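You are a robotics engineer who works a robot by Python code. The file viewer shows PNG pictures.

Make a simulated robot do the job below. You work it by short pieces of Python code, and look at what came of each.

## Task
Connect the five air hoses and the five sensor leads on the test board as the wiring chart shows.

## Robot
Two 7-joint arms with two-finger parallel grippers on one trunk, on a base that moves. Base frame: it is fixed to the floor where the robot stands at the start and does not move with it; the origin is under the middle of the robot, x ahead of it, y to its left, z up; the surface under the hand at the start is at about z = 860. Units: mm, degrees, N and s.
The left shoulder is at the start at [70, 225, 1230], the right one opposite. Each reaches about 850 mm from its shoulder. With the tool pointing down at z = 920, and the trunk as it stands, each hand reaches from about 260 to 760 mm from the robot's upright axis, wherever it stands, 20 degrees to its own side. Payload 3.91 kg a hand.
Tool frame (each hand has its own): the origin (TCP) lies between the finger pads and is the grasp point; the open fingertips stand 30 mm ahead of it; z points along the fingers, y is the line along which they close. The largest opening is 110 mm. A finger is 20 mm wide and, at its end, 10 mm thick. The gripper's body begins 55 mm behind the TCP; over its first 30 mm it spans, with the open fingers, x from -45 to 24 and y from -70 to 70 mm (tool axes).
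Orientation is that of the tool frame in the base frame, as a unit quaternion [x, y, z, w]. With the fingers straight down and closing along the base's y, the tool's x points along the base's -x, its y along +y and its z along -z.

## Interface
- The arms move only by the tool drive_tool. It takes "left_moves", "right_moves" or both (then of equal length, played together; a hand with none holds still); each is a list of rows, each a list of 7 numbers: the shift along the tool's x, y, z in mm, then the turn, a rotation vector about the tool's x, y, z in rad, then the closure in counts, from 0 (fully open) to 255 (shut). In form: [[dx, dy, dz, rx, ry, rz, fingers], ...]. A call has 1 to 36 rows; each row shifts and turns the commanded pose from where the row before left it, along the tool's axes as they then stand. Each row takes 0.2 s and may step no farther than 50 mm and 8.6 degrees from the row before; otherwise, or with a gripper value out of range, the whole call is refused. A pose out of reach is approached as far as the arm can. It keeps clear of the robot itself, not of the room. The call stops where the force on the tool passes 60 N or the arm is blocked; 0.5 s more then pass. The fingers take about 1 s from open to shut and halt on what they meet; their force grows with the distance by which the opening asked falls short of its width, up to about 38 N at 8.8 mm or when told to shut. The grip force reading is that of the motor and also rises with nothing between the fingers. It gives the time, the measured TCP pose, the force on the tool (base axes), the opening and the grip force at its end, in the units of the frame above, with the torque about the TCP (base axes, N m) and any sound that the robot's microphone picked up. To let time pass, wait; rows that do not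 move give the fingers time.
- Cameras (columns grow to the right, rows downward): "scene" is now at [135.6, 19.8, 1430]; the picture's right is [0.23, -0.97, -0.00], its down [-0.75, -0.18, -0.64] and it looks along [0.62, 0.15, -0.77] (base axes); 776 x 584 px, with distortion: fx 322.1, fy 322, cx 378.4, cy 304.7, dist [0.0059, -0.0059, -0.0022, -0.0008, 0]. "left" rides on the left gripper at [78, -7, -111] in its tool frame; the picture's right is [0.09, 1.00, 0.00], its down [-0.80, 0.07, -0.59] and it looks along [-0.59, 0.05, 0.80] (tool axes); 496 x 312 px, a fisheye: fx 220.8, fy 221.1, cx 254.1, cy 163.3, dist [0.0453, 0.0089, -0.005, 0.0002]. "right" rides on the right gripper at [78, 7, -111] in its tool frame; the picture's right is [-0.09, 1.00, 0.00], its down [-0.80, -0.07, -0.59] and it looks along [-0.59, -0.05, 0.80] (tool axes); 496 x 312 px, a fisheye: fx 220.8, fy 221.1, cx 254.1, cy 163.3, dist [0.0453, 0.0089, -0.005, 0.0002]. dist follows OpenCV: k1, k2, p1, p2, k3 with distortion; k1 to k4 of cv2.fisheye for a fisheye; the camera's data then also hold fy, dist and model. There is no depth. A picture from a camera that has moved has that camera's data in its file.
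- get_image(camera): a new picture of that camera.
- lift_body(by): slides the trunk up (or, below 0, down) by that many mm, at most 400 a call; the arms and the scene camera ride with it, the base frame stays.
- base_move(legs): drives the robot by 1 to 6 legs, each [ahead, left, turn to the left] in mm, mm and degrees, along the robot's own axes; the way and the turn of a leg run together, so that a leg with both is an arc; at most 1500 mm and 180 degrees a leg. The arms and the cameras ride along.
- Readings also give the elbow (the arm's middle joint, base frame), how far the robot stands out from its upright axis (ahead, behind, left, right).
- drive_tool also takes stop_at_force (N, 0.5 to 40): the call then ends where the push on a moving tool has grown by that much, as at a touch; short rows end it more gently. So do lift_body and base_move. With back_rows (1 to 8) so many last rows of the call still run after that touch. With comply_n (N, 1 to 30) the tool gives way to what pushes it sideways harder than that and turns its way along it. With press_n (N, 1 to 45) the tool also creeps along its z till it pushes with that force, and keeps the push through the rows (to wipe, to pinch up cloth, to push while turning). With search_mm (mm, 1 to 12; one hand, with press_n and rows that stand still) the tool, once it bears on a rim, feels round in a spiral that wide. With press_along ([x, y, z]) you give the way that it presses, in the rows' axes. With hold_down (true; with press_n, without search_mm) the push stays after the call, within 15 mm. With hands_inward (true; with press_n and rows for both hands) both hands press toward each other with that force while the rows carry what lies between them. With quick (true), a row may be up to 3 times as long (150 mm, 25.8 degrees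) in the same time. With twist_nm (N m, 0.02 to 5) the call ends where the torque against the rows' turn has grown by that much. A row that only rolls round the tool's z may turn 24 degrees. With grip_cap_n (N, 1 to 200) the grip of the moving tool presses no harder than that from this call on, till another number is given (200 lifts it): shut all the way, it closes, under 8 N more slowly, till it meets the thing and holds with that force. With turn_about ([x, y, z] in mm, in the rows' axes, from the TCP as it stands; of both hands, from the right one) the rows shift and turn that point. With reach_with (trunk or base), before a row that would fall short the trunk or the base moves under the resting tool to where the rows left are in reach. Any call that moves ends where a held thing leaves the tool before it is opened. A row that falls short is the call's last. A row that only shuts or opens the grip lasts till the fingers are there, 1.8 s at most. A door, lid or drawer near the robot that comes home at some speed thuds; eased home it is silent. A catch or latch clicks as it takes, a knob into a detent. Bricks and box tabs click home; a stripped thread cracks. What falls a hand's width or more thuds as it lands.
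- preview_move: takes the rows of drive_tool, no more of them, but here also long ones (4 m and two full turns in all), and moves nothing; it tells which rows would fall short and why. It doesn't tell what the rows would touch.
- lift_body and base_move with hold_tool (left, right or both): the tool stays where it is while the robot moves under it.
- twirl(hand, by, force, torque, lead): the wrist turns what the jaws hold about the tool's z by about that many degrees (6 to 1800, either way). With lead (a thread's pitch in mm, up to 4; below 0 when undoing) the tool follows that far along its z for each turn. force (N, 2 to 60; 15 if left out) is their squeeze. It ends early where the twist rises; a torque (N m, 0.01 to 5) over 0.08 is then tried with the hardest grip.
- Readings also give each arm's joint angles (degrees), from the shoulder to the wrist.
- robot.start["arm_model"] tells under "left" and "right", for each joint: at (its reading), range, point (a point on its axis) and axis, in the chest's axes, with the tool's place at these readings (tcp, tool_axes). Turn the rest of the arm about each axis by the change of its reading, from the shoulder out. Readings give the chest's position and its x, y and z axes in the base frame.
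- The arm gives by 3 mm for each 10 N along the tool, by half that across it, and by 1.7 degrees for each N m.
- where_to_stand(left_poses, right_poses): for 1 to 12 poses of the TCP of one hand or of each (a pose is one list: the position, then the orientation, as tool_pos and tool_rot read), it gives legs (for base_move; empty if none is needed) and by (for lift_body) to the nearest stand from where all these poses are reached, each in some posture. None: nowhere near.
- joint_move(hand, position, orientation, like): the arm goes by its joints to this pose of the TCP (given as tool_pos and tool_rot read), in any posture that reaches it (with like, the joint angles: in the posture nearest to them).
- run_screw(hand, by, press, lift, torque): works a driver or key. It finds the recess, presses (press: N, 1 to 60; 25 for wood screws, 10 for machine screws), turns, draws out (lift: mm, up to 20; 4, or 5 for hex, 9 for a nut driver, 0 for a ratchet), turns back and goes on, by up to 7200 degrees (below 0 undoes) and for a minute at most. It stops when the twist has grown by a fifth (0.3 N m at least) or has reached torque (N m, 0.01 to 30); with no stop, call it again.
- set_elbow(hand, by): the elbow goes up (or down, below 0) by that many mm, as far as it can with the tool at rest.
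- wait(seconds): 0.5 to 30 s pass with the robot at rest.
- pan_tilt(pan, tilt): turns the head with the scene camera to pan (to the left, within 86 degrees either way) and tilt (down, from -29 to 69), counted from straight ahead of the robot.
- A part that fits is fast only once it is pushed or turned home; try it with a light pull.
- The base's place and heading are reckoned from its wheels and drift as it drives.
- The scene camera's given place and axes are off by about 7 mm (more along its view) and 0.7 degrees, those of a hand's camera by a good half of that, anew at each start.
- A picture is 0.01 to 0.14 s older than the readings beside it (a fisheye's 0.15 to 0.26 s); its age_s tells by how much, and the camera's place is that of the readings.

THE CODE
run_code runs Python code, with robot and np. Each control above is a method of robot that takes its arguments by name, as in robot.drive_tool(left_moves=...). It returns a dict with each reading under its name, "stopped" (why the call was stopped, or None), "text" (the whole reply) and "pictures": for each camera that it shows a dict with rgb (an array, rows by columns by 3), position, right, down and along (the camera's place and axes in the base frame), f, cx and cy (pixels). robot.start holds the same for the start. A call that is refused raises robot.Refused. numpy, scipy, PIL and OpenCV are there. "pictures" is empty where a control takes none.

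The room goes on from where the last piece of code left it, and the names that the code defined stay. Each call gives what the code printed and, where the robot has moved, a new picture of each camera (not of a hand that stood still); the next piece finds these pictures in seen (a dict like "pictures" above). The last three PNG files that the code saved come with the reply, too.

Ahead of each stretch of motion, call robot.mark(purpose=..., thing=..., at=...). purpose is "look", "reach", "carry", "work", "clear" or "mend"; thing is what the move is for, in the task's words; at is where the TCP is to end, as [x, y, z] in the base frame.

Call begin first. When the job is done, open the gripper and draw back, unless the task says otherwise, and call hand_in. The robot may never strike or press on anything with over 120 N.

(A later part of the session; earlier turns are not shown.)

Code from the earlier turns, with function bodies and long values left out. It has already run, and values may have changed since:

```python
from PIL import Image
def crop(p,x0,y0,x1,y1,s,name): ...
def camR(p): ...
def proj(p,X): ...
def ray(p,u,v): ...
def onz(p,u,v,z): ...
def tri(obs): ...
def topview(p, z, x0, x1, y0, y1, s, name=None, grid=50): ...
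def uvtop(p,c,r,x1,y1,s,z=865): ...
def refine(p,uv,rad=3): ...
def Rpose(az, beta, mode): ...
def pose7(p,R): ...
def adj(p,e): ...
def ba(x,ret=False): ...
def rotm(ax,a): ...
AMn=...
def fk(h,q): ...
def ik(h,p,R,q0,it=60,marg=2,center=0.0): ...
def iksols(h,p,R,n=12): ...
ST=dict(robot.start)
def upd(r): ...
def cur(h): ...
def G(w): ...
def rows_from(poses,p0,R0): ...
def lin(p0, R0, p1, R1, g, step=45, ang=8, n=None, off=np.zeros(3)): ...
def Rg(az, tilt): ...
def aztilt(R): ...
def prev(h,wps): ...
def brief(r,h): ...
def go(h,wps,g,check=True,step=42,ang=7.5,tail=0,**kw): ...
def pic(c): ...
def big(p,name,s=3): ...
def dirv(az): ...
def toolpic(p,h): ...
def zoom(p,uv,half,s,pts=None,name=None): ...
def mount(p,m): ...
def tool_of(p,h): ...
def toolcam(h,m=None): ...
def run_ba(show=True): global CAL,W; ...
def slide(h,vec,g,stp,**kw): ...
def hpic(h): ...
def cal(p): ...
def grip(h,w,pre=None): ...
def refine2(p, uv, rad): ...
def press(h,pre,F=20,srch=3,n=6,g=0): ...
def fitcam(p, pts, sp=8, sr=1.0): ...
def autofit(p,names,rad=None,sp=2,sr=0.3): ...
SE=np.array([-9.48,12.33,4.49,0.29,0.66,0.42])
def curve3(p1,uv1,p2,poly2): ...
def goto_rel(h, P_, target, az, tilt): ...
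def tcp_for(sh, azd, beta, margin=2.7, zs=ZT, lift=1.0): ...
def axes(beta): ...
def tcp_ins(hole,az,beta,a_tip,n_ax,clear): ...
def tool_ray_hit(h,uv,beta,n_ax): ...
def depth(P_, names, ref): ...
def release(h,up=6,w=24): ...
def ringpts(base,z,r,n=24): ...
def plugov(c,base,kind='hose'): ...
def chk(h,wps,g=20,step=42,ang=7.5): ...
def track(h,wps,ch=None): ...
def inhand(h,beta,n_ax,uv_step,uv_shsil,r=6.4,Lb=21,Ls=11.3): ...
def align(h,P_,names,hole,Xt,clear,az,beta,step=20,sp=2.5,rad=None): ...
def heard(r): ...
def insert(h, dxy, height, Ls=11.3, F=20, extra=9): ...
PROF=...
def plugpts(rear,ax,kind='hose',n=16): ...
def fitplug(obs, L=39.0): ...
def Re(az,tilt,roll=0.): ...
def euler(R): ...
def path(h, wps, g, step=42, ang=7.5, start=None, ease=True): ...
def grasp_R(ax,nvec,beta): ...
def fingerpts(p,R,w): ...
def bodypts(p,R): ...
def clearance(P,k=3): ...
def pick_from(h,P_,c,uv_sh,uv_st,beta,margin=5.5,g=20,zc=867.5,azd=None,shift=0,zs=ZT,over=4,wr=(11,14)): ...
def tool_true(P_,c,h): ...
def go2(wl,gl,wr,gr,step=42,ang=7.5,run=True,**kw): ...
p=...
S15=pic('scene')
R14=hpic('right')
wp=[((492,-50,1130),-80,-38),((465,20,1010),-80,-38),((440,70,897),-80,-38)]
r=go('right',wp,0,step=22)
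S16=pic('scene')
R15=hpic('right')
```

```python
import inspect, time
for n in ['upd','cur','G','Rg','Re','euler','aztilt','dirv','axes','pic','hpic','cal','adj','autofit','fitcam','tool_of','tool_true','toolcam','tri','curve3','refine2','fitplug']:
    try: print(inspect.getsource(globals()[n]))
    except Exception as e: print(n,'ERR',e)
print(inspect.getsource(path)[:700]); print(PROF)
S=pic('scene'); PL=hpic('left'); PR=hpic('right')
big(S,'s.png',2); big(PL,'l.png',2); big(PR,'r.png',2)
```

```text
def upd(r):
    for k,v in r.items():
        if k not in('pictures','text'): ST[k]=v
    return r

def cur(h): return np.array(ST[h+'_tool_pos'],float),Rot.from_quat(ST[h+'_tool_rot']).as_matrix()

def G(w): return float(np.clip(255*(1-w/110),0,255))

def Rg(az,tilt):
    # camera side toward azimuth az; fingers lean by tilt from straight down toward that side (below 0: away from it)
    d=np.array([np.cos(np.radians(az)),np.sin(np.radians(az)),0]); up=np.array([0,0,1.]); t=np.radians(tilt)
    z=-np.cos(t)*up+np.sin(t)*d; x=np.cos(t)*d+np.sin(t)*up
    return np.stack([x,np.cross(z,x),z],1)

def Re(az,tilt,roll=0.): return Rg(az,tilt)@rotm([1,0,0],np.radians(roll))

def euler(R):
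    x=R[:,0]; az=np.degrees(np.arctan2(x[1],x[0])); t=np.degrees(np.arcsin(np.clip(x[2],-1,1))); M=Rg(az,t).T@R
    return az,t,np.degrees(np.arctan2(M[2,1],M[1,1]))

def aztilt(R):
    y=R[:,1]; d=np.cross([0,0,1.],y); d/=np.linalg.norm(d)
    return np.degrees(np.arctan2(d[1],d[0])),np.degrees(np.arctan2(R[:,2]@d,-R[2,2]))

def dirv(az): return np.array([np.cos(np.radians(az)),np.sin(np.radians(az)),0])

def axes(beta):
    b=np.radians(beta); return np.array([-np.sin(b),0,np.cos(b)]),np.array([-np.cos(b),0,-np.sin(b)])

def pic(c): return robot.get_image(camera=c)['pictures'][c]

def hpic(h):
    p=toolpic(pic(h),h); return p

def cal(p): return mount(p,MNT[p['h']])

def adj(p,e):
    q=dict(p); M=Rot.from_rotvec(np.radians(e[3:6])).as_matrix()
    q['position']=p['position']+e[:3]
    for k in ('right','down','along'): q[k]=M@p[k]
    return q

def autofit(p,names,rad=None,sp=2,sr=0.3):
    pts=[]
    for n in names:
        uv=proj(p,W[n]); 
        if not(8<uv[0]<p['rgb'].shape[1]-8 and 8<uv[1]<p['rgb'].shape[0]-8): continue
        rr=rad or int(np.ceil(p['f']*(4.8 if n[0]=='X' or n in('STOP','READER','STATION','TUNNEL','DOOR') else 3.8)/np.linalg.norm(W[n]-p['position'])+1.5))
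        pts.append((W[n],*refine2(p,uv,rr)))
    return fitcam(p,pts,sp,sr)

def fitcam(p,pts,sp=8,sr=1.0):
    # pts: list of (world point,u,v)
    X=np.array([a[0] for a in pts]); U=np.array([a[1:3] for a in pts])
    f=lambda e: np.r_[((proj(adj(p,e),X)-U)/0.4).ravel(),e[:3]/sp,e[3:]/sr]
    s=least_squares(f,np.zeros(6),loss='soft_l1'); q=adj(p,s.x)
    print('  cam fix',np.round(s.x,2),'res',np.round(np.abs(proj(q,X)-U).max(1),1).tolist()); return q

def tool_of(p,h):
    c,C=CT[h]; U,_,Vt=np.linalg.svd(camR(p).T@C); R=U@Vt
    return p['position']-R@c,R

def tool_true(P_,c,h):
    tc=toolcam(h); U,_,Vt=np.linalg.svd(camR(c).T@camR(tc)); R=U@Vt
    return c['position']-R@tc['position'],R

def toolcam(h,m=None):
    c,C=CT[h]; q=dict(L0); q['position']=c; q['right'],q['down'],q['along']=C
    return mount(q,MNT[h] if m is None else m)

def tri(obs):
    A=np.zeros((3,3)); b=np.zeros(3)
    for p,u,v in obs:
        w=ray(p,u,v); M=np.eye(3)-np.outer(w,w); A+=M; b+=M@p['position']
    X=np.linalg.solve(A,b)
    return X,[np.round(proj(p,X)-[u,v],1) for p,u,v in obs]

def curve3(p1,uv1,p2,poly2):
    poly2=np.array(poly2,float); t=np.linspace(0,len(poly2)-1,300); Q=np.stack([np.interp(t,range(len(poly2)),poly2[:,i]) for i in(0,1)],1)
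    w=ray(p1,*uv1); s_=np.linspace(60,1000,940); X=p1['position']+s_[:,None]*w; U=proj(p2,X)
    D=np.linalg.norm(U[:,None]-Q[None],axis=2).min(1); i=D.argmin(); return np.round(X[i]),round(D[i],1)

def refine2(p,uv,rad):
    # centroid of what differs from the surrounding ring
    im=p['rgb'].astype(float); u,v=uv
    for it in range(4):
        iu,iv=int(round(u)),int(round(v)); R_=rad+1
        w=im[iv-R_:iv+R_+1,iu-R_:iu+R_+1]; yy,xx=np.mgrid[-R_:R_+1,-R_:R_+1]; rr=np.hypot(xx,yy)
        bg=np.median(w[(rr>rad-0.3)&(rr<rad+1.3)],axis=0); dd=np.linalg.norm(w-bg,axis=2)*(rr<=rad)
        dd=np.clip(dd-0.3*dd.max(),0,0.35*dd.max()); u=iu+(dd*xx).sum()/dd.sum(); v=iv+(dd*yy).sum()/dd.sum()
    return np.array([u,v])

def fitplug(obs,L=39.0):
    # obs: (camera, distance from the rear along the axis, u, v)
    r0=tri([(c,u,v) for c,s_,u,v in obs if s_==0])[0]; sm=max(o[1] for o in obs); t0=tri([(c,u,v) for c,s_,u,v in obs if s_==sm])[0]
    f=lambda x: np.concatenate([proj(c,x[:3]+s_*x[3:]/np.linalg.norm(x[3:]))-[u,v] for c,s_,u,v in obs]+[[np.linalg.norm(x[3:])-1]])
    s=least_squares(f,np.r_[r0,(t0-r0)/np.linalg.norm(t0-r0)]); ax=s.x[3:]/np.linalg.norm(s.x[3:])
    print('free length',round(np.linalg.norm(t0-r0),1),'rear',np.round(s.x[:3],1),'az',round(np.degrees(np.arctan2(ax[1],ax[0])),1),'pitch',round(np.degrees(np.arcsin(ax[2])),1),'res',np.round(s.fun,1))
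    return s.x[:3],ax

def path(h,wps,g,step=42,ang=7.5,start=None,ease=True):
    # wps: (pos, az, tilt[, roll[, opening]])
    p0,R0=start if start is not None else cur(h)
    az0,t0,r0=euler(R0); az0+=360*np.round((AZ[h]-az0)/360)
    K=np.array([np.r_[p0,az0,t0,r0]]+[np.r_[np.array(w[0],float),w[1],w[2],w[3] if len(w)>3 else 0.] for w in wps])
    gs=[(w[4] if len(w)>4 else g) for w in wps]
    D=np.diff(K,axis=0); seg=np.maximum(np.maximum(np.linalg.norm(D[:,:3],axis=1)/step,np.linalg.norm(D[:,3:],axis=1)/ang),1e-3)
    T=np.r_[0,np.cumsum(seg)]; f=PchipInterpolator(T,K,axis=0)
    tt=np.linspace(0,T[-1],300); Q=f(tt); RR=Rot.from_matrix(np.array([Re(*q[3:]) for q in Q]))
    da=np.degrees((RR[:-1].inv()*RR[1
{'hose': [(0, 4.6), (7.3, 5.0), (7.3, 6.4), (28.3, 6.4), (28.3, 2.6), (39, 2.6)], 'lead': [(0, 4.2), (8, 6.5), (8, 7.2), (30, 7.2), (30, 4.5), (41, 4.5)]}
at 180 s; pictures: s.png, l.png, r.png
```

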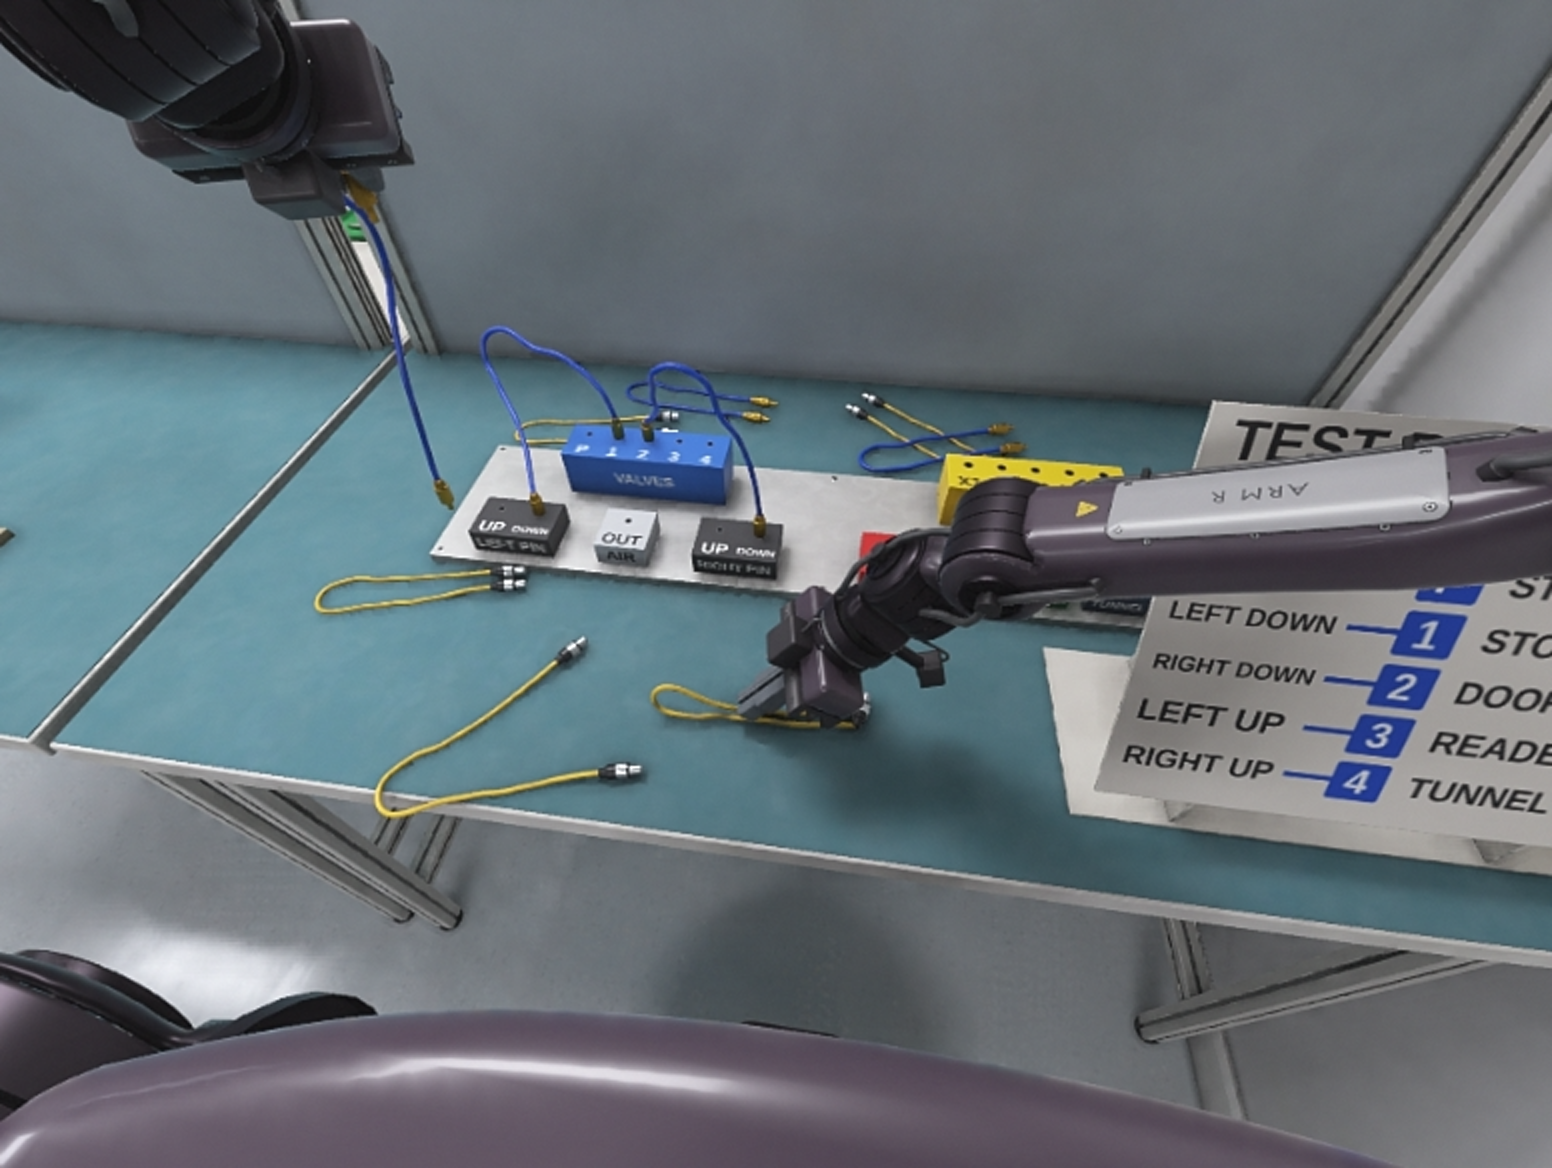

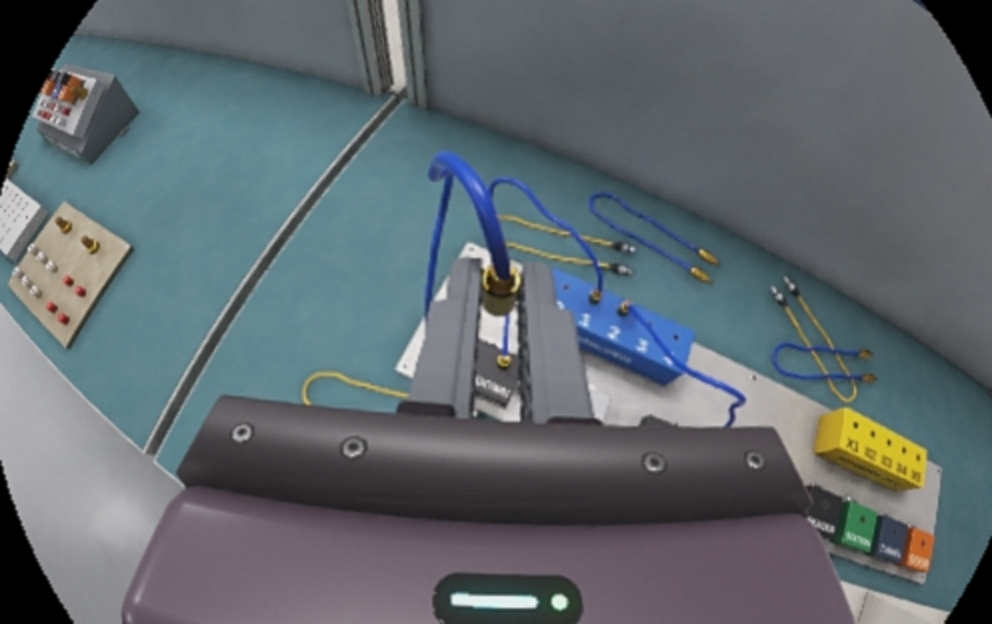

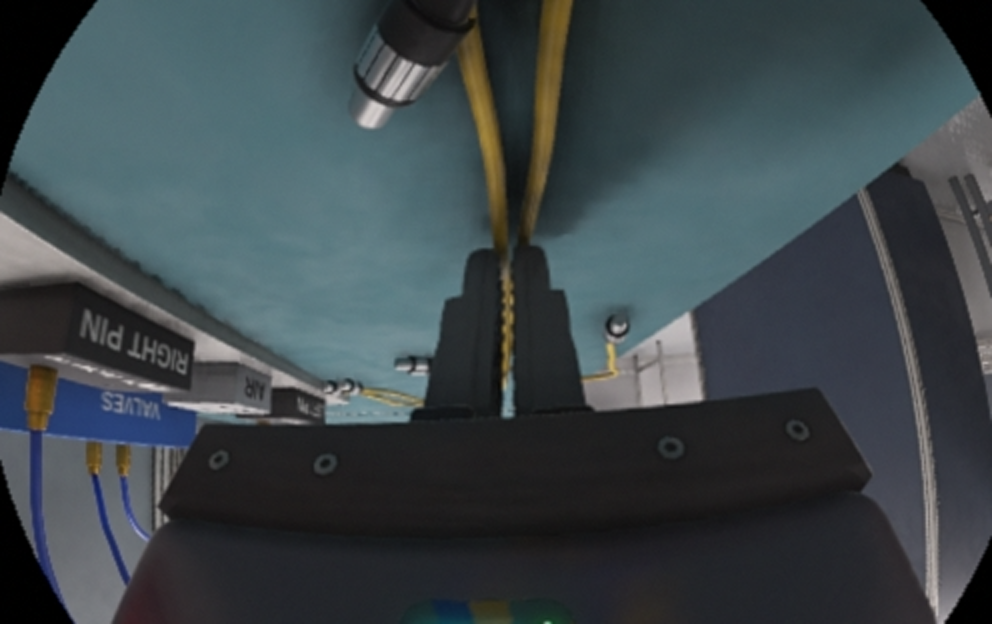

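```python
def chest():
    return np.array(ST['chest position'],float)+[5,0,-3]
print({k:v for k,v in ST.items() if not k.startswith(('left_','right_'))})
print(AMn['right']['rg'],AMn['left']['rg'])
q=np.array(ST['right_joint angles']); x,R,P,A=fk('right',q); print(q,np.round(P+chest()),np.round(x+chest()),cur('right')[0],ST['right_elbow'])
q=np.array(ST['left_joint angles']); x,R,P,A=fk('left',q); print(q,np.round(P+chest()),np.round(x+chest()),cur('left')[0],ST['left_elbow'])
def chart_d(X):
    # distance to the chart: slab with everything behind/below it (gussets) counted as solid
    X=np.atleast_2d(X); poly=np.array([[380,861],[380,922],[524,1170],[561,861.]])
    Q=X[:,[0,2]]; d2=np.full(len(X),1e9); ins=np.ones(len(X),bool)
    for a,b in zip(poly,np.roll(poly,-1,0)):
        t=np.clip((Q-a)@(b-a)/((b-a)@(b-a)),0,1); d2=np.minimum(d2,np.linalg.norm(Q-(a+t[:,None]*(b-a)),axis=1))
        ins&=((b-a)[0]*(Q-a)[:,1]-(b-a)[1]*(Q-a)[:,0])<=0
    d2[ins]=0; dy=np.maximum(0,np.maximum(X[:,1]+209,-680-X[:,1])); return np.hypot(d2,dy)
def armpts(h,q,ch):
    x,R,P,A=fk(h,q); P=P+ch; x=x+ch; out=[]
    for a,b,r in[(P[1],P[3],58),(P[3],P[5],48),(P[5],x-110*R[:,2],45)]:
        for t in np.linspace(0,1,9): out.append(np.r_[a+t*(b-a),r])
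    for p in np.vstack([bodypts(x,R),fingerpts(x,R,20)[::5]]): out.append(np.r_[p,2])
    return np.array(out)
def sim(h,wps,ch=None,q0=None,start=None,other=None,every=3):
    ch=chest() if ch is None else np.array(ch,float); q=np.array(ST[h+'_joint angles'] if q0 is None else q0,float); ps=path(h,wps,20,start=start); Q=[]
    for i,(p,R,g) in enumerate(ps):
        q,e=ik(h,p-ch,R,q,40,center=1.5); Ap=armpts(h,q,ch); Q.append(q)
        dc=(chart_d(Ap[:,:3])-Ap[:,3]).min(); dw=(1012-Ap[:,0]-Ap[:,3]).min()
        do=np.nan if other is None else (np.linalg.norm(Ap[:,None,:3]-other[None,:,:3],axis=2)-Ap[:,None,3]-other[None,:,3]).min()
        if i%every==every-1 or e>1 or i==len(ps)-1 or dc<25: print(i,np.round(p),np.round(q),'err',round(e,1),'elb',np.round(fk(h,q)[2][3]+ch),'chart',round(dc),'wall',round(dw),'other',np.round(do))
    return Q
wl=[((545,215,1262),22,56)]
Ql=sim('left',wl)
wr=[((443,55,925),-80,-36,0,22),((430,40,1000),-50,-10,0,30),((450,120,1030),10,30,0,40),((490,205,1005),55,60,0,40)]
Qr=sim('right',wr,other=armpts('left',Ql[-1],chest()))
go2(wl,0,wr,40,run=False)
```

```text
130, 138],
        [121, 129, 137],
        [120, 129, 137],
        ...,
        [ 38,  34,  40],
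        [ 38,  34,  40],
        [ 38,  33,  40]],

       ...,

       [[118, 107, 122],
        [119, 108, 123],
        [119, 108, 122],
        ...,
        [117, 117, 121],
        [118, 118, 121],
        [117, 117, 120]],

       [[118, 106, 121],
        [119, 107, 122],
        [118, 106, 120],
        ...,
        [119, 119, 122],
        [118, 118, 121],
        [116, 117, 119]],

       [[119, 107, 121],
        [118, 106, 120],
        [117, 105, 119],
        ...,
        [118, 117, 121],
        [120, 118, 122],
        [118, 118, 120]]], shape=(584, 776, 3), dtype=uint8)}, 'right': {'position': array([ 388.9, -157.5, 1279.7]), 'right': array([ 8.93e-02,  9.96e-01, -5.00e-04]), 'down': array([ 0.8011, -0.0715,  0.5943]), 'along': array([ 0.5918, -0.0535, -0.8043]), 'f': 220.8, 'cx': 254.1, 'cy': 163.3, 'fy': 221.1, 'dist': array([ 0.0453,  0.0089, -0.005 ,  0.0002]), 'model': 'fisheye', 'age_s': 0.207, 'rgb': array([[[0, 0, 0],
        [1, 2, 0],
        [0, 1, 0],
        ...,
        [0, 0, 0],
        [0, 0, 0],
        [2, 0, 0]],

       [[0, 1, 0],
        [0, 0, 0],
        [0, 0, 0],
        ...,
        [0, 0, 0],
        [0, 0, 0],
        [1, 0, 0]],

       [[0, 1, 1],
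        [0, 0, 0],
        [0, 1, 0],
        ...,
        [2, 1, 2],
        [1, 0, 1],
        [1, 0, 1]],

       ...,

       [[0, 0, 0],
        [0, 0, 0],
        [0, 1, 1],
        ...,
        [0, 0, 0],
        [0, 0, 0],
        [1, 0, 0]],

       [[0, 0, 1],
        [0, 0, 1],
        [0, 0, 0],
        ...,
        [0, 0, 1],
        [0, 0, 0],
        [1, 0, 0]],

       [[1, 0, 1],
        [1, 0, 1],
        [1, 1, 1],
        ...,
        [0, 0, 1],
        [1, 1, 1],
        [0, 0, 0]]], shape=(312, 496, 3), dtype=uint8), 'T': (array([ 467.5, -164.5, 1168.1]), array([[-9.99990e-01, -1.99999e-03, -3.99998e-03],
       [-1.99999e-03,  9.99998e-01, -3.99998e-06],
       [ 3.99998e-03,  3.99998e-06, -9.99992e-01]])), 'h': 'right', 'w': 109.9}, 'left': {'position': array([ 378. ,  222.1, 1210.1]), 'right': array([-8.870e-02,  9.961e-01, -6.000e-04]), 'down': array([0.8017, 0.0717, 0.5934]), 'along': array([ 0.5911,  0.0521, -0.805 ]), 'f': 220.8, 'cx': 254.1, 'cy': 163.3, 'fy': 221.1, 'dist': array([ 0.0453,  0.0089, -0.005 ,  0.0002]), 'model': 'fisheye', 'age_s': 0.222, 'rgb': array([[[0, 0, 0],
        [0, 0, 0],
        [1, 0, 0],
        ...,
        [0, 0, 0],
        [1, 0, 1],
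        [0, 0, 0]],

       [[0, 2, 0],
        [1, 1, 0],
        [0, 0, 0],
        ...,
        [1, 1, 0],
        [0, 0, 0],
        [0, 0, 0]],

       [[0, 1, 0],
        [1, 1, 0],
        [0, 0, 0],
        ...,
        [1, 2, 1],
        [0, 1, 0],
        [1, 1, 0]],

       ...,

       [[1, 0, 0],
        [0, 0, 0],
        [0, 1, 0],
        ...,
        [0, 0, 0],
        [0, 0, 0],
        [0, 0, 0]],

       [[0, 0, 0],
        [1, 1, 0],
        [0, 0, 0],
        ...,
        [0, 0, 0],
        [0, 0, 0],
        [0, 0, 0]],

       [[1, 1, 0],
        [0, 0, 0],
        [0, 1, 0],
        ...,
        [0, 0, 1],
        [1, 0, 0],
        [0, 0, 0]]], shape=(312, 496, 3), dtype=uint8), 'T': (array([ 456.4,  229.9, 1099.2]), array([[-0.999998,  0.      , -0.002   ],
       [ 0.      ,  1.      ,  0.      ],
       [ 0.002   ,  0.      , -0.999998]])), 'h': 'left', 'w': 110.1}}, 'arm_model': {'left': {'at': [133.43, 45.85, -120.12, 108.55, -83.82, 28.14, 146.38], 'range': [[-66.0, 170.0], [-23.0, 147.0], [-147.0, 147.0], [2.0, 144.0], [-84.0, 84.0], [-115.0, 115.0], [-172.0, 172.0]], 'point': [[65.1, 154.5, 0.5], [65.1, 224.5, 0.5], [110.5, 289.1, 43.8], [232.2, 427.7, 146.2], [416.0, 209.6, 129.7], [445.9, 229.2, 63.8], [446.3, 229.3, 8.8]], 'axis': [[0.0, -1.0, -0.0004], [-0.6903, -0.0003, 0.7235], [-0.5039, -0.7173, -0.4811], [0.3367, 0.3498, -0.8742], [-0.7309, -0.4883, -0.4769], [-0.554, 0.8325, -0.0034], [-0.0068, -0.0005, 1.0]], 'slides': [False, False, False, False, False, False, False], 'tcp': [447.2, 229.3, -126.2], 'tool_axes': [[-1.0, -0.0004, -0.0068], [-0.0004, 1.0, 0.0005], [0.0068, 0.0005, -1.0]]}, 'right': {'at': [140.15, 31.6, -119.35, 100.32, -83.76, 40.4, 149.86], 'range': [[-66.0, 170.0], [-23.0, 147.0], [-147.0, 147.0], [2.0, 144.0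], [-84.0, 84.0], [-115.0, 115.0], [-172.0, 172.0]], 'point': [[65.1, -155.5, 0.4], [65.1, -225.5, 0.4], [114.0, -272.6, 59.4], [241.4, -367.9, 197.9], [414.3, -140.6, 188.6], [456.7, -165.0, 131.7], [457.1, -165.0, 76.7]], 'axis': [[0.0, -1.0, -0.0004], [0.7702, 0.0002, -0.6377], [0.5432, -0.5242, 0.6559], [-0.5076, 0.4171, 0.7539], [0.6542, -0.3827, 0.6523], [0.5022, 0.8648, 0.0037], [0.0066, 0.0004, -1.0]], 'slides': [False, False, False, False, False, False, False], 'tcp': [458.0, -164.9, -58.3], 'tool_axes': [[-1.0, 0.0001, -0.0066], [0.0001, 1.0, 0.0004], [0.0066, 0.0004, -1.0]]}}, "left joints allow a turn about the tool's z of": [150.0, -190.0], 'stopped in row 13 (left hand)': "the force on the tool changed by as much as was asked; the commanded pose now lies on the row's line, as far along as the tool got", 'the left tool went since the first touch': [1.1, -0.2, -3.6], 'stopped in row 6 (left hand)': "the force on the tool changed by as much as was asked; the commanded pose now lies on the row's line, as far along as the tool got", 'stopped in row 8 (left hand)': "the force on the tool changed by as much as was asked; the commanded pose now lies on the row's line, as far along as the tool got", 'stopped in row 10 (left hand)': "the force on the tool changed by as much as was asked; the commanded pose now lies on the row's line, as far along as the tool got", 'heard': 'snap', "right joints allow a turn about the tool's z of": [120.0, -260.0], 'stopped in row 10 (right hand)': "the force on the tool changed by as much as was asked; the commanded pose now lies on the row's line, as far along as the tool got"}
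[[ -66.  170.]
 [ -23.  147.]
 [-147.  147.]
 [   2.  144.]
 [ -84.   84.]
 [-115.  115.]
 [-172.  172.]] [[ -66.  170.]
 [ -23.  147.]
 [-147.  147.]
 [   2.  144.]
 [ -84.   84.]
 [-115.  115.]
 [-172.  172.]]
[ 102.3   20.8 -125.    99.9  -21.2   18.6   75.5] [[  76. -154. 1204.]
 [  76. -224. 1204.]
 [ 158. -256. 1222.]
 [ 358. -315. 1255.]
 [ 447.  -87. 1108.]
 [ 464.  -44. 1048.]
 [ 458.  -11. 1005.]] [445.  71. 898.] [441.8  69.4 897. ] [349.9, -315.6, 1258.7]
[ 161.3   56.8 -127.3  113.9  -79.5  -13.   -22. ] [[  76.  156. 1204.]
 [  76.  226. 1204.]
 [  91.  301. 1251.]
 [ 144.  468. 1369.]
 [ 338.  270. 1436.]
 [ 390.  284. 1385.]
 [ 434.  302. 1356.]] [ 541.  345. 1286.] [ 539.9  345.7 1284.6] [138.2, 466.7, 1371.3]
2 [ 543.  262. 1270.] [ 155.   43. -122.  115.  -81.   -9.   -7.] err 0.0 elb [ 181.  418. 1410.] chart 394 wall 435 other nan
4 [ 545.  215. 1262.] [ 155.   33. -123.  113.  -80.   -5.    1.] err 0.0 elb [ 194.  376. 1436.] chart 347 wall 434 other nan
2 [438.  45. 968.] [  99.   24. -101.  100.  -58.   20.   63.] err 0.0 elb [ 355. -328. 1246.] chart 64 wall 491 other 156.0
5 [430.  40. 996.] [ 114.   12. -110.   97.  -62.   30.   53.] err 0.0 elb [ 348. -270. 1322.] chart 118 wall 489 other 98.0
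8 [ 432.   48. 1012.] [ 123.    2. -114.   96.  -64.   31.   40.] err 0.0 elb [ 330. -215. 1364.] chart 174 wall 489 other 60.0
11 [ 438.   74. 1023.] [ 128.   -6. -113.   96.  -66.   23.   27.] err 0.0 elb [ 315. -175. 1380.] chart 217 wall 500 other 54.0
14 [ 446.  107. 1029.] [ 127.   -8. -110.   98.  -66.    9.   14.] err 0.0 elb [ 314. -163. 1377.] chart 230 wall 522 other 68.0
17 [ 457.  138. 1028.] [ 119.   -4. -106.  103.  -64.  -13.   -3.] err 0.0 elb [ 338. -183. 1346.] chart 199 wall 526 other 76.0
20 [ 473.  174. 1018.] [ 97.   7. -97. 105. -53. -35. -41.] err 0.0 elb [ 374. -241. 1240.] chart 107 wall 508 other 89.0
23 [ 490.  205. 1005.] [ 77.  15. -89. 101. -28. -34. -86.] err 0.0 elb [ 364. -280. 1138.] chart 64 wall 490 other 105.0
24 every row is in reach
at 180 s; pictures: scene
```

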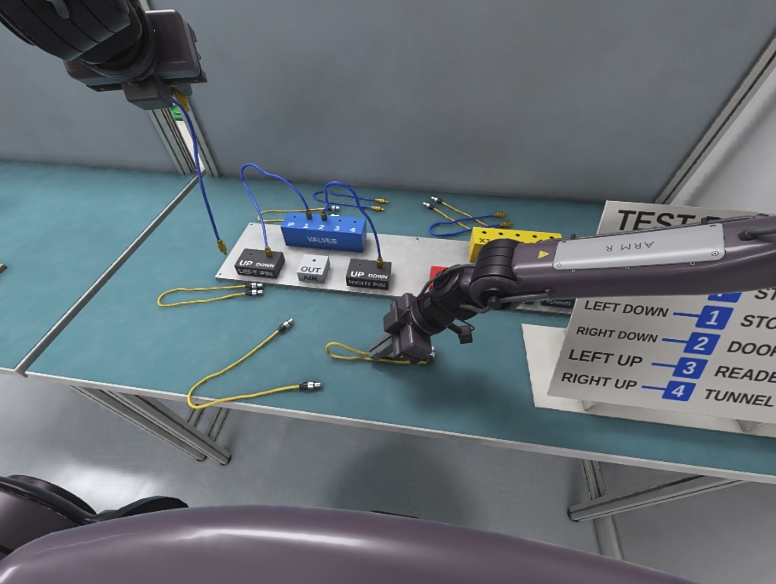

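```python
def room(h,p,R,ch,n=14):
    out=[]
    for m,q in iksols(h,np.array(p,float)-ch,R,n):
        Ap=armpts(h,q,ch); out.append((round(float((chart_d(Ap[:,:3])-Ap[:,3]).min())),round(float(m)),np.round(fk(h,q)[2][3]+ch).tolist(),np.round(q).tolist()))
    return sorted(out,key=lambda a:-a[1])
c0=chest(); print(c0)
for off in [(0,0,0),(0,0,60),(0,0,120),(0,120,30),(100,150,30)]:
    print('off',off)
    for p,az,t in [((633,238,922),50,60)]:
        for o in room('right',p,Rg(az,t),c0+off)[:6]: print('   ',o)
```

```text
[  10.7    1.6 1203.6]
off (0, 0, 0)
    (54, 21, [357.0, -191.0, 1104.0], [70.0, -2.0, -91.0, 59.0, -17.0, -17.0, -100.0])
    (51, 20, [346.0, -190.0, 1077.0], [64.0, -3.0, -80.0, 59.0, -19.0, -19.0, -111.0])
    (60, 20, [364.0, -189.0, 1125.0], [75.0, -3.0, -98.0, 59.0, -15.0, -15.0, -92.0])
    (50, 20, [342.0, -189.0, 1068.0], [62.0, -3.0, -77.0, 58.0, -20.0, -21.0, -115.0])
    (50, 20, [341.0, -189.0, 1068.0], [62.0, -3.0, -77.0, 58.0, -20.0, -21.0, -115.0])
    (62, 20, [365.0, -187.0, 1130.0], [76.0, -3.0, -100.0, 59.0, -14.0, -14.0, -90.0])
off (0, 0, 60)
    (84, 17, [339.0, -174.0, 1128.0], [62.0, -6.0, -89.0, 50.0, -12.0, -13.0, -109.0])
    (84, 17, [335.0, -173.0, 1120.0], [60.0, -6.0, -85.0, 50.0, -12.0, -14.0, -113.0])
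    (84, 17, [333.0, -173.0, 1118.0], [60.0, -6.0, -84.0, 50.0, -13.0, -14.0, -114.0])
    (87, 17, [347.0, -172.0, 1146.0], [67.0, -6.0, -98.0, 50.0, -9.0, -12.0, -99.0])
    (88, 17, [349.0, -171.0, 1151.0], [68.0, -6.0, -100.0, 50.0, -9.0, -11.0, -97.0])
off (0, 0, 120)
    (125, 11, [316.0, -140.0, 1164.0], [56.0, -12.0, -89.0, 35.0, -7.0, -6.0, -115.0])
    (125, 11, [317.0, -140.0, 1165.0], [57.0, -12.0, -90.0, 35.0, -6.0, -6.0, -114.0])
    (125, 11, [317.0, -140.0, 1166.0], [57.0, -12.0, -90.0, 35.0, -6.0, -6.0, -114.0])
    (125, 11, [318.0, -140.0, 1167.0], [57.0, -12.0, -92.0, 35.0, -6.0, -6.0, -113.0])
    (125, 11, [319.0, -140.0, 1168.0], [57.0, -12.0, -92.0, 35.0, -6.0, -6.0, -112.0])
    (125, 11, [320.0, -140.0, 1170.0], [58.0, -12.0, -94.0, 35.0, -6.0, -5.0, -111.0])
off (0, 120, 30)
    (75, 41, [340.0, -179.0, 1111.0], [65.0, 18.0, -88.0, 76.0, -15.0, -14.0, -107.0])
    (78, 41, [350.0, -178.0, 1135.0], [70.0, 18.0, -96.0, 76.0, -11.0, -13.0, -100.0])
    (80, 41, [354.0, -176.0, 1146.0], [73.0, 18.0, -100.0, 76.0, -10.0, -13.0, -97.0])
    (81, 40, [356.0, -175.0, 1151.0], [74.0, 17.0, -102.0, 76.0, -9.0, -12.0, -95.0])
    (75, 40, [320.0, -173.0, 1073.0], [55.0, 17.0, -73.0, 75.0, -21.0, -17.0, -119.0])
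    (75, 40, [318.0, -172.0, 1069.0], [54.0, 17.0, -72.0, 75.0, -21.0, -18.0, -120.0])
off (100, 150, 30)
    (21, 44, [346.0, -195.0, 1018.0], [36.0, 27.0, -61.0, 100.0, -21.0, -30.0, -128.0])
    (15, 43, [363.0, -205.0, 1039.0], [42.0, 29.0, -69.0, 101.0, -18.0, -29.0, -123.0])
    (11, 43, [395.0, -215.0, 1084.0], [55.0, 32.0, -84.0, 101.0, -12.0, -27.0, -112.0])
    (11, 43, [421.0, -213.0, 1130.0], [67.0, 31.0, -99.0, 101.0, -7.0, -26.0, -102.0])
    (11, 43, [422.0, -213.0, 1131.0], [68.0, 31.0, -99.0, 101.0, -6.0, -26.0, -102.0])
    (238, 2, [191.0, 37.0, 955.0], [-1.0, -21.0, -9.0, 99.0, -35.0, -52.0, 168.0])
at 180 s; pictures: none, as the robot has not moved
```

```python
robot.mark(purpose='clear',thing='sensor lead',at=[442,69,897])
r=grip('right',22)
robot.mark(purpose='reach',thing='air hose, free plug',at=[490,205,1005])
wl=[((545,215,1262),22,56)]
wr=[((444,57,928),-80,-36,0,22),((432,45,1000),-50,-10,0,30),((450,120,1030),10,30,0,40),((490,205,1005),55,60,0,40)]
r=go2(wl,0,wr,40)
S=pic('scene'); PL=hpic('left'); PR=hpic('right')
big(S,'s.png',2); big(PL,'l.png',2); big(PR,'r.png',2)
```

```text
t=180.9 right p=[441.1  69.4 897. ] az=-80.0 tilt=-37.7 roll=0.1 F=[0.0, 0.2, 0.3] w=22.0 gf=0.1 q=[102.2, 20.8, -125.1, 99.8, -21.3, 18.7, 75.5] elbow=[349.9, -315.6, 1258.7] stop=None
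   > right joints allow a turn about the tool's z of: [120.0, -260.0]
25 every row is in reach
t=186.4 left p=[ 546.3  213.9 1261. ] az=22.1 tilt=55.8 roll=-0.1 F=[-0.8, -0.8, -0.3] w=12.6 gf=37.9 q=[154.3, 33.3, -121.8, 113.2, -80.5, -5.9, 1.0] elbow=[190.6, 373.0, 1436.3] stop=None
   > left joints allow a turn about the tool's z of: [180.0, -170.0]
   > right joints allow a turn about the tool's z of: [320.0, -50.0]
t=186.4 right p=[ 489.7  205.7 1005.7] az=55.2 tilt=60.0 roll=-0.0 F=[0.7, 0.1, 0.1] w=40.4 gf=0.1 q=[119.4, -2.9, -130.7, 102.4, -3.5, -25.4, -44.1] elbow=[336.9, -196.6, 1340.8] stop=None
   > left joints allow a turn about the tool's z of: [180.0, -170.0]
   > right joints allow a turn about the tool's z of: [320.0, -50.0]
at 187 s; pictures: scene, right, left, s.png, l.png, r.png
```

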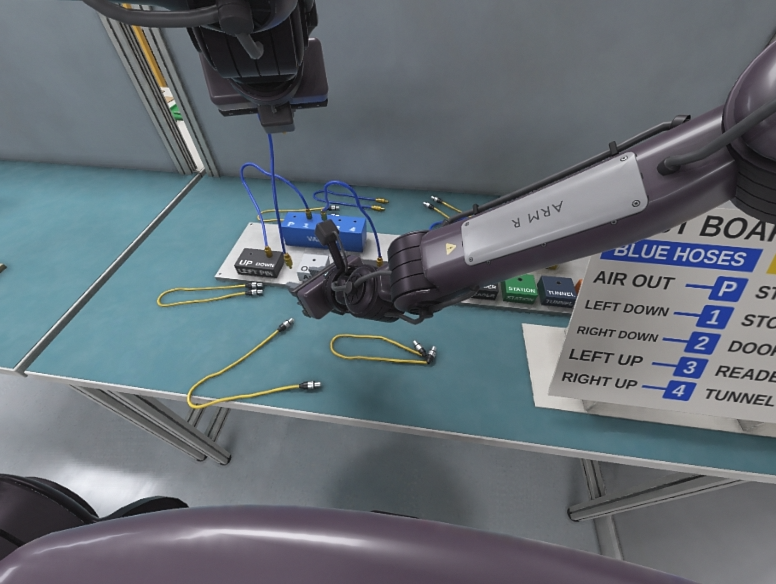

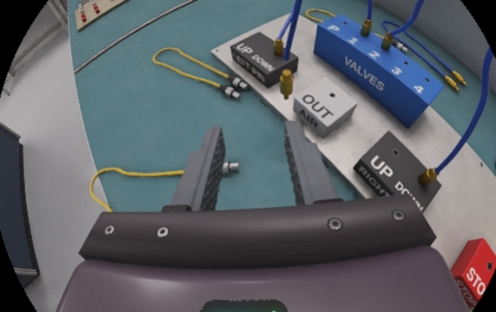

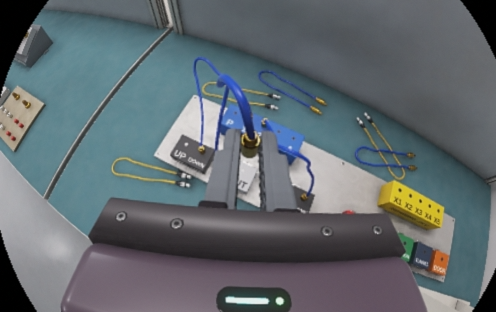

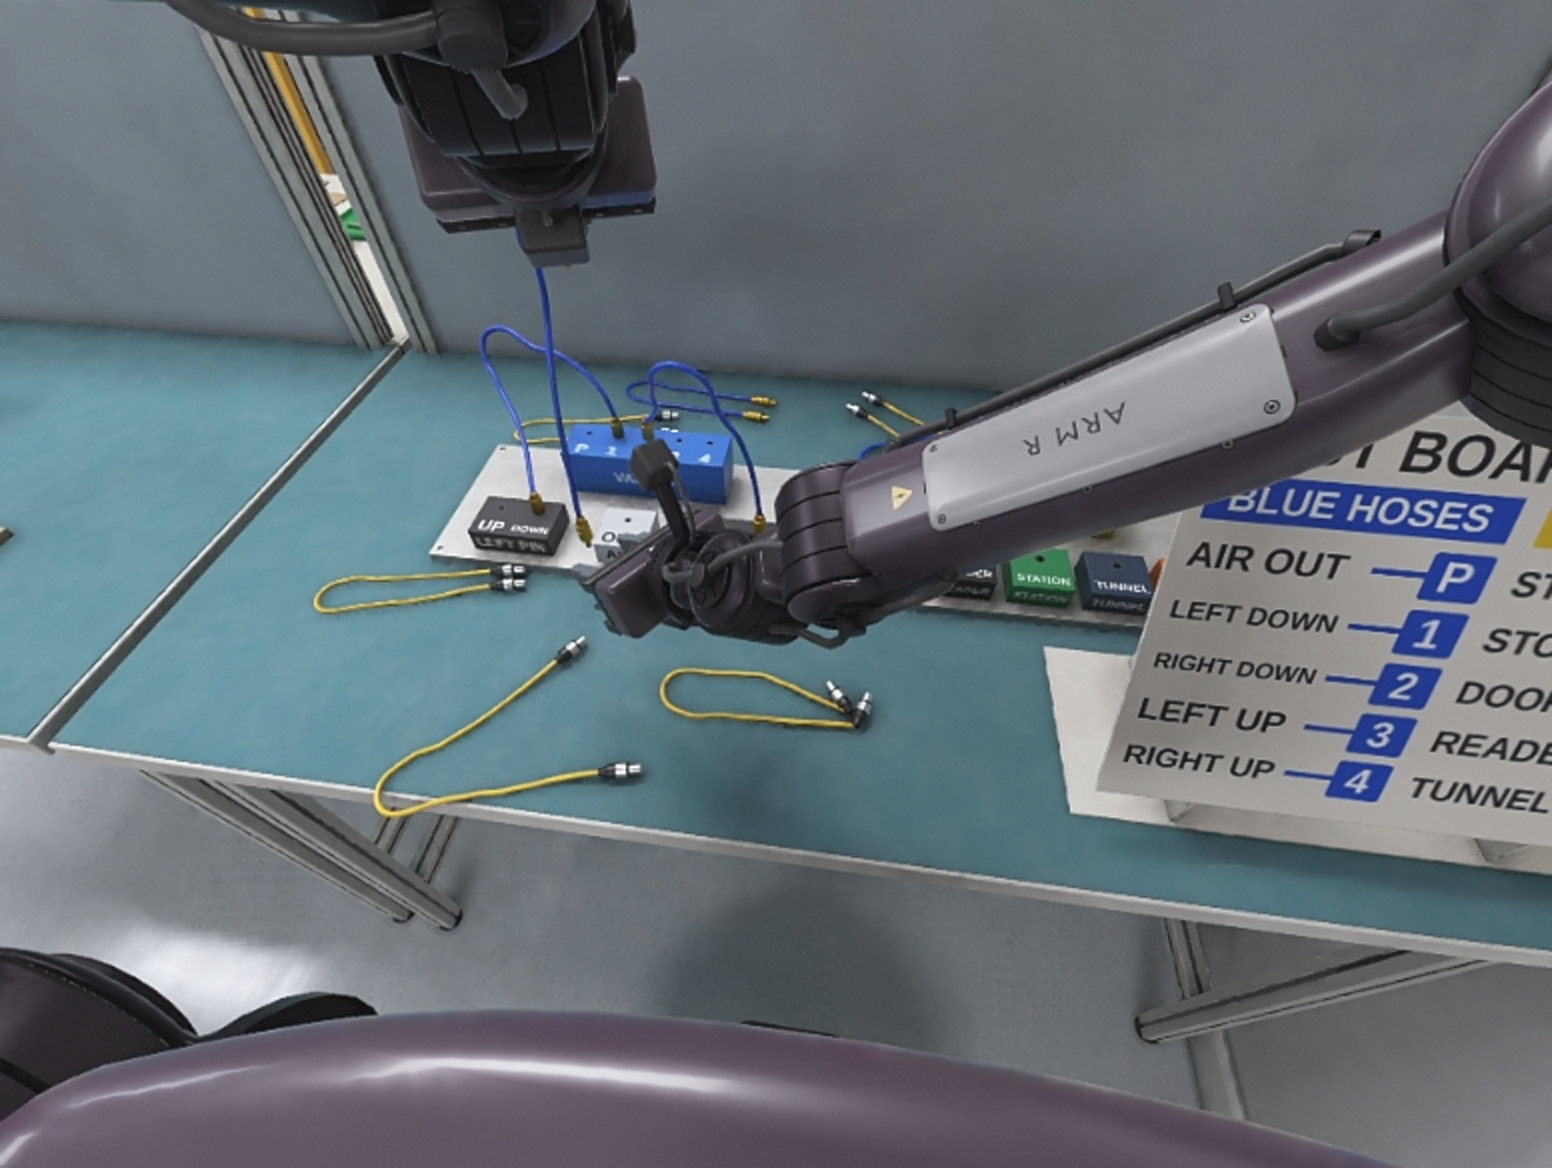

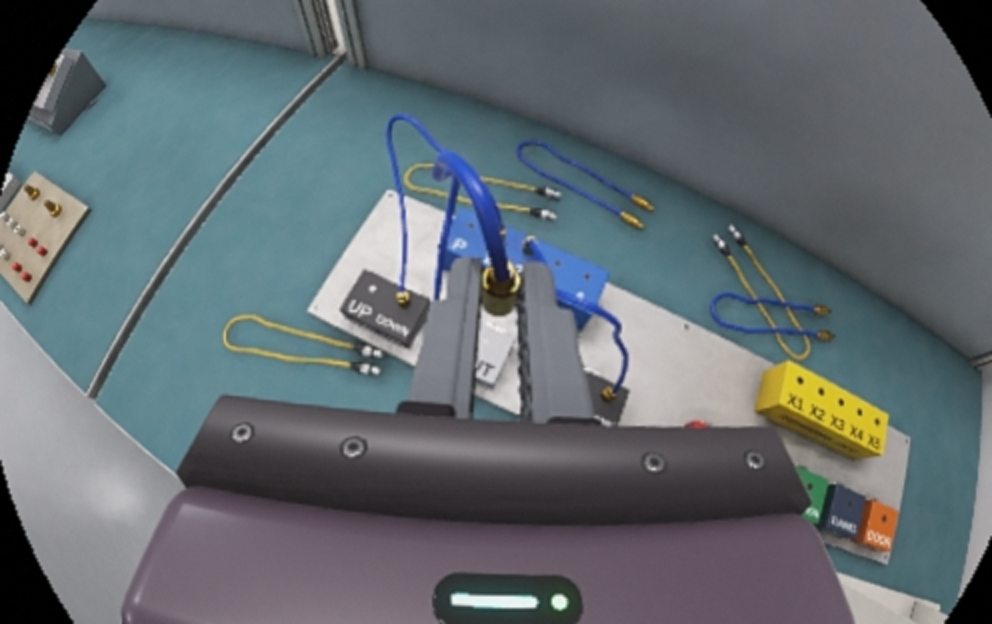

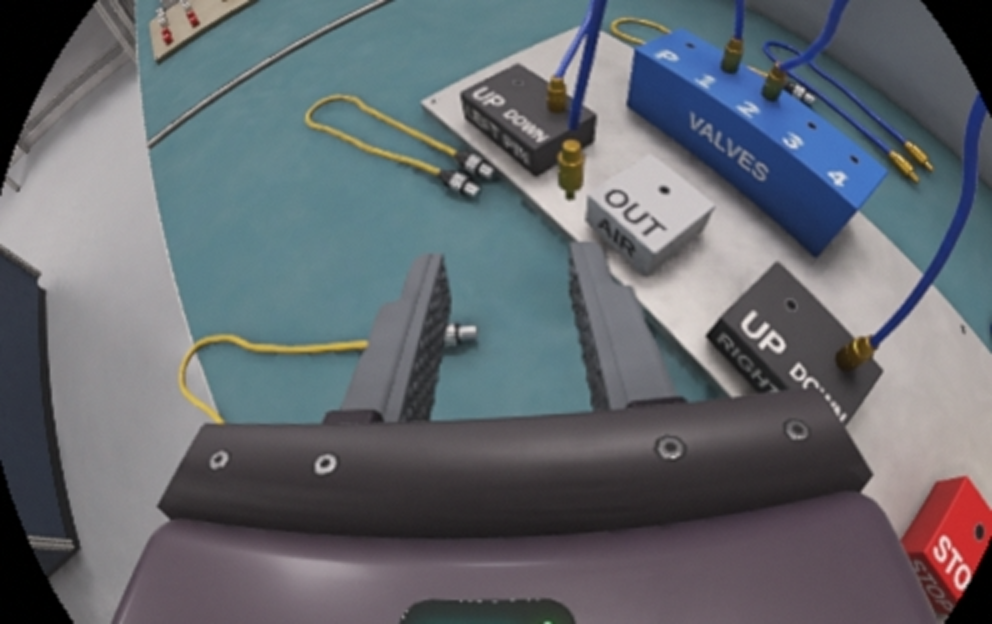

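```python
cR=autofit(cal(PR),['AIR','RU','LU','P','3','4','sFL','STOP'],sp=3,sr=0.3)
cS=autofit(adj(S,SE),['AIR','LU','P','3','4','sFL','sBL','STATION','TUNNEL'],sp=3,sr=0.3,rad=3)
a=zoom(PR,(285,84),24,16); b=zoom(S,(292,266),16,24)
Image.fromarray(np.hstack([a,b])).save('z.png')
```

```text
cam fix [-1.29 -3.07 -0.34 -0.09 -0.14 -0.24] res [0.1, 0.2, 0.6, 0.2, 0.0, 0.1, 2.2]
  cam fix [ 0.08 -0.28  0.07  0.01  0.02  0.03] res [0.1, 0.4, 0.2, 0.0, 0.2, 0.2, 0.3, 0.0, 0.1]
at 187 s; pictures: z.png
```

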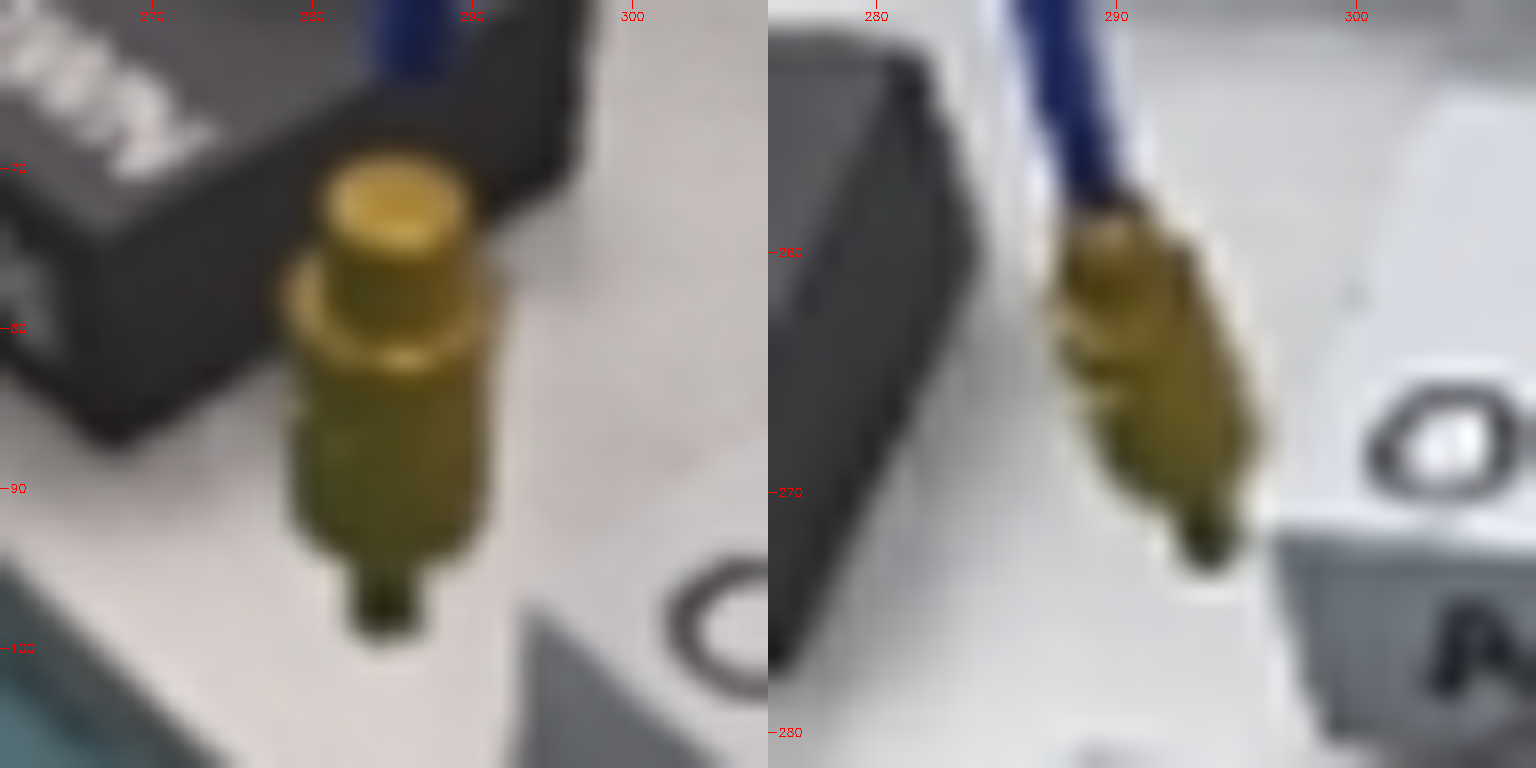

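```python
obs=[(cR,0,285.3,72.2),(cR,7.3,285.1,77.6),(cR,28.3,284.8,90.7),(cR,39.6,284.5,97.8),(cS,0,289.4,259.0),(cS,28.3,292.6,268.3),(cS,39.6,293.9,271.9)]
rear,ax=fitplug(obs)
a=zoom(PR,(285,84),24,16,proj(cR,plugpts(rear,ax))); b=zoom(S,(292,266),16,24,proj(cS,plugpts(rear,ax)))
Image.fromarray(np.hstack([a,b])).save('z.png')
print(ax, tool_true(PR,cR,'right')[0], cur('right')[0])
```

```text
free length 35.8 rear [582.6 279.7 961. ] az -31.2 pitch -88.7 res [-0.1  0.2  0.  -0.1 -0.   0.3  0.1 -0.2 -0.  -0.5 -0.   0.  -0.1  0.2
 -0. ]
[ 0.01966199 -0.01190025 -0.99973586] [ 488.78415905  203.93271504 1005.4540622 ] [ 489.7  205.7 1005.7]
at 187 s; pictures: z.png
```

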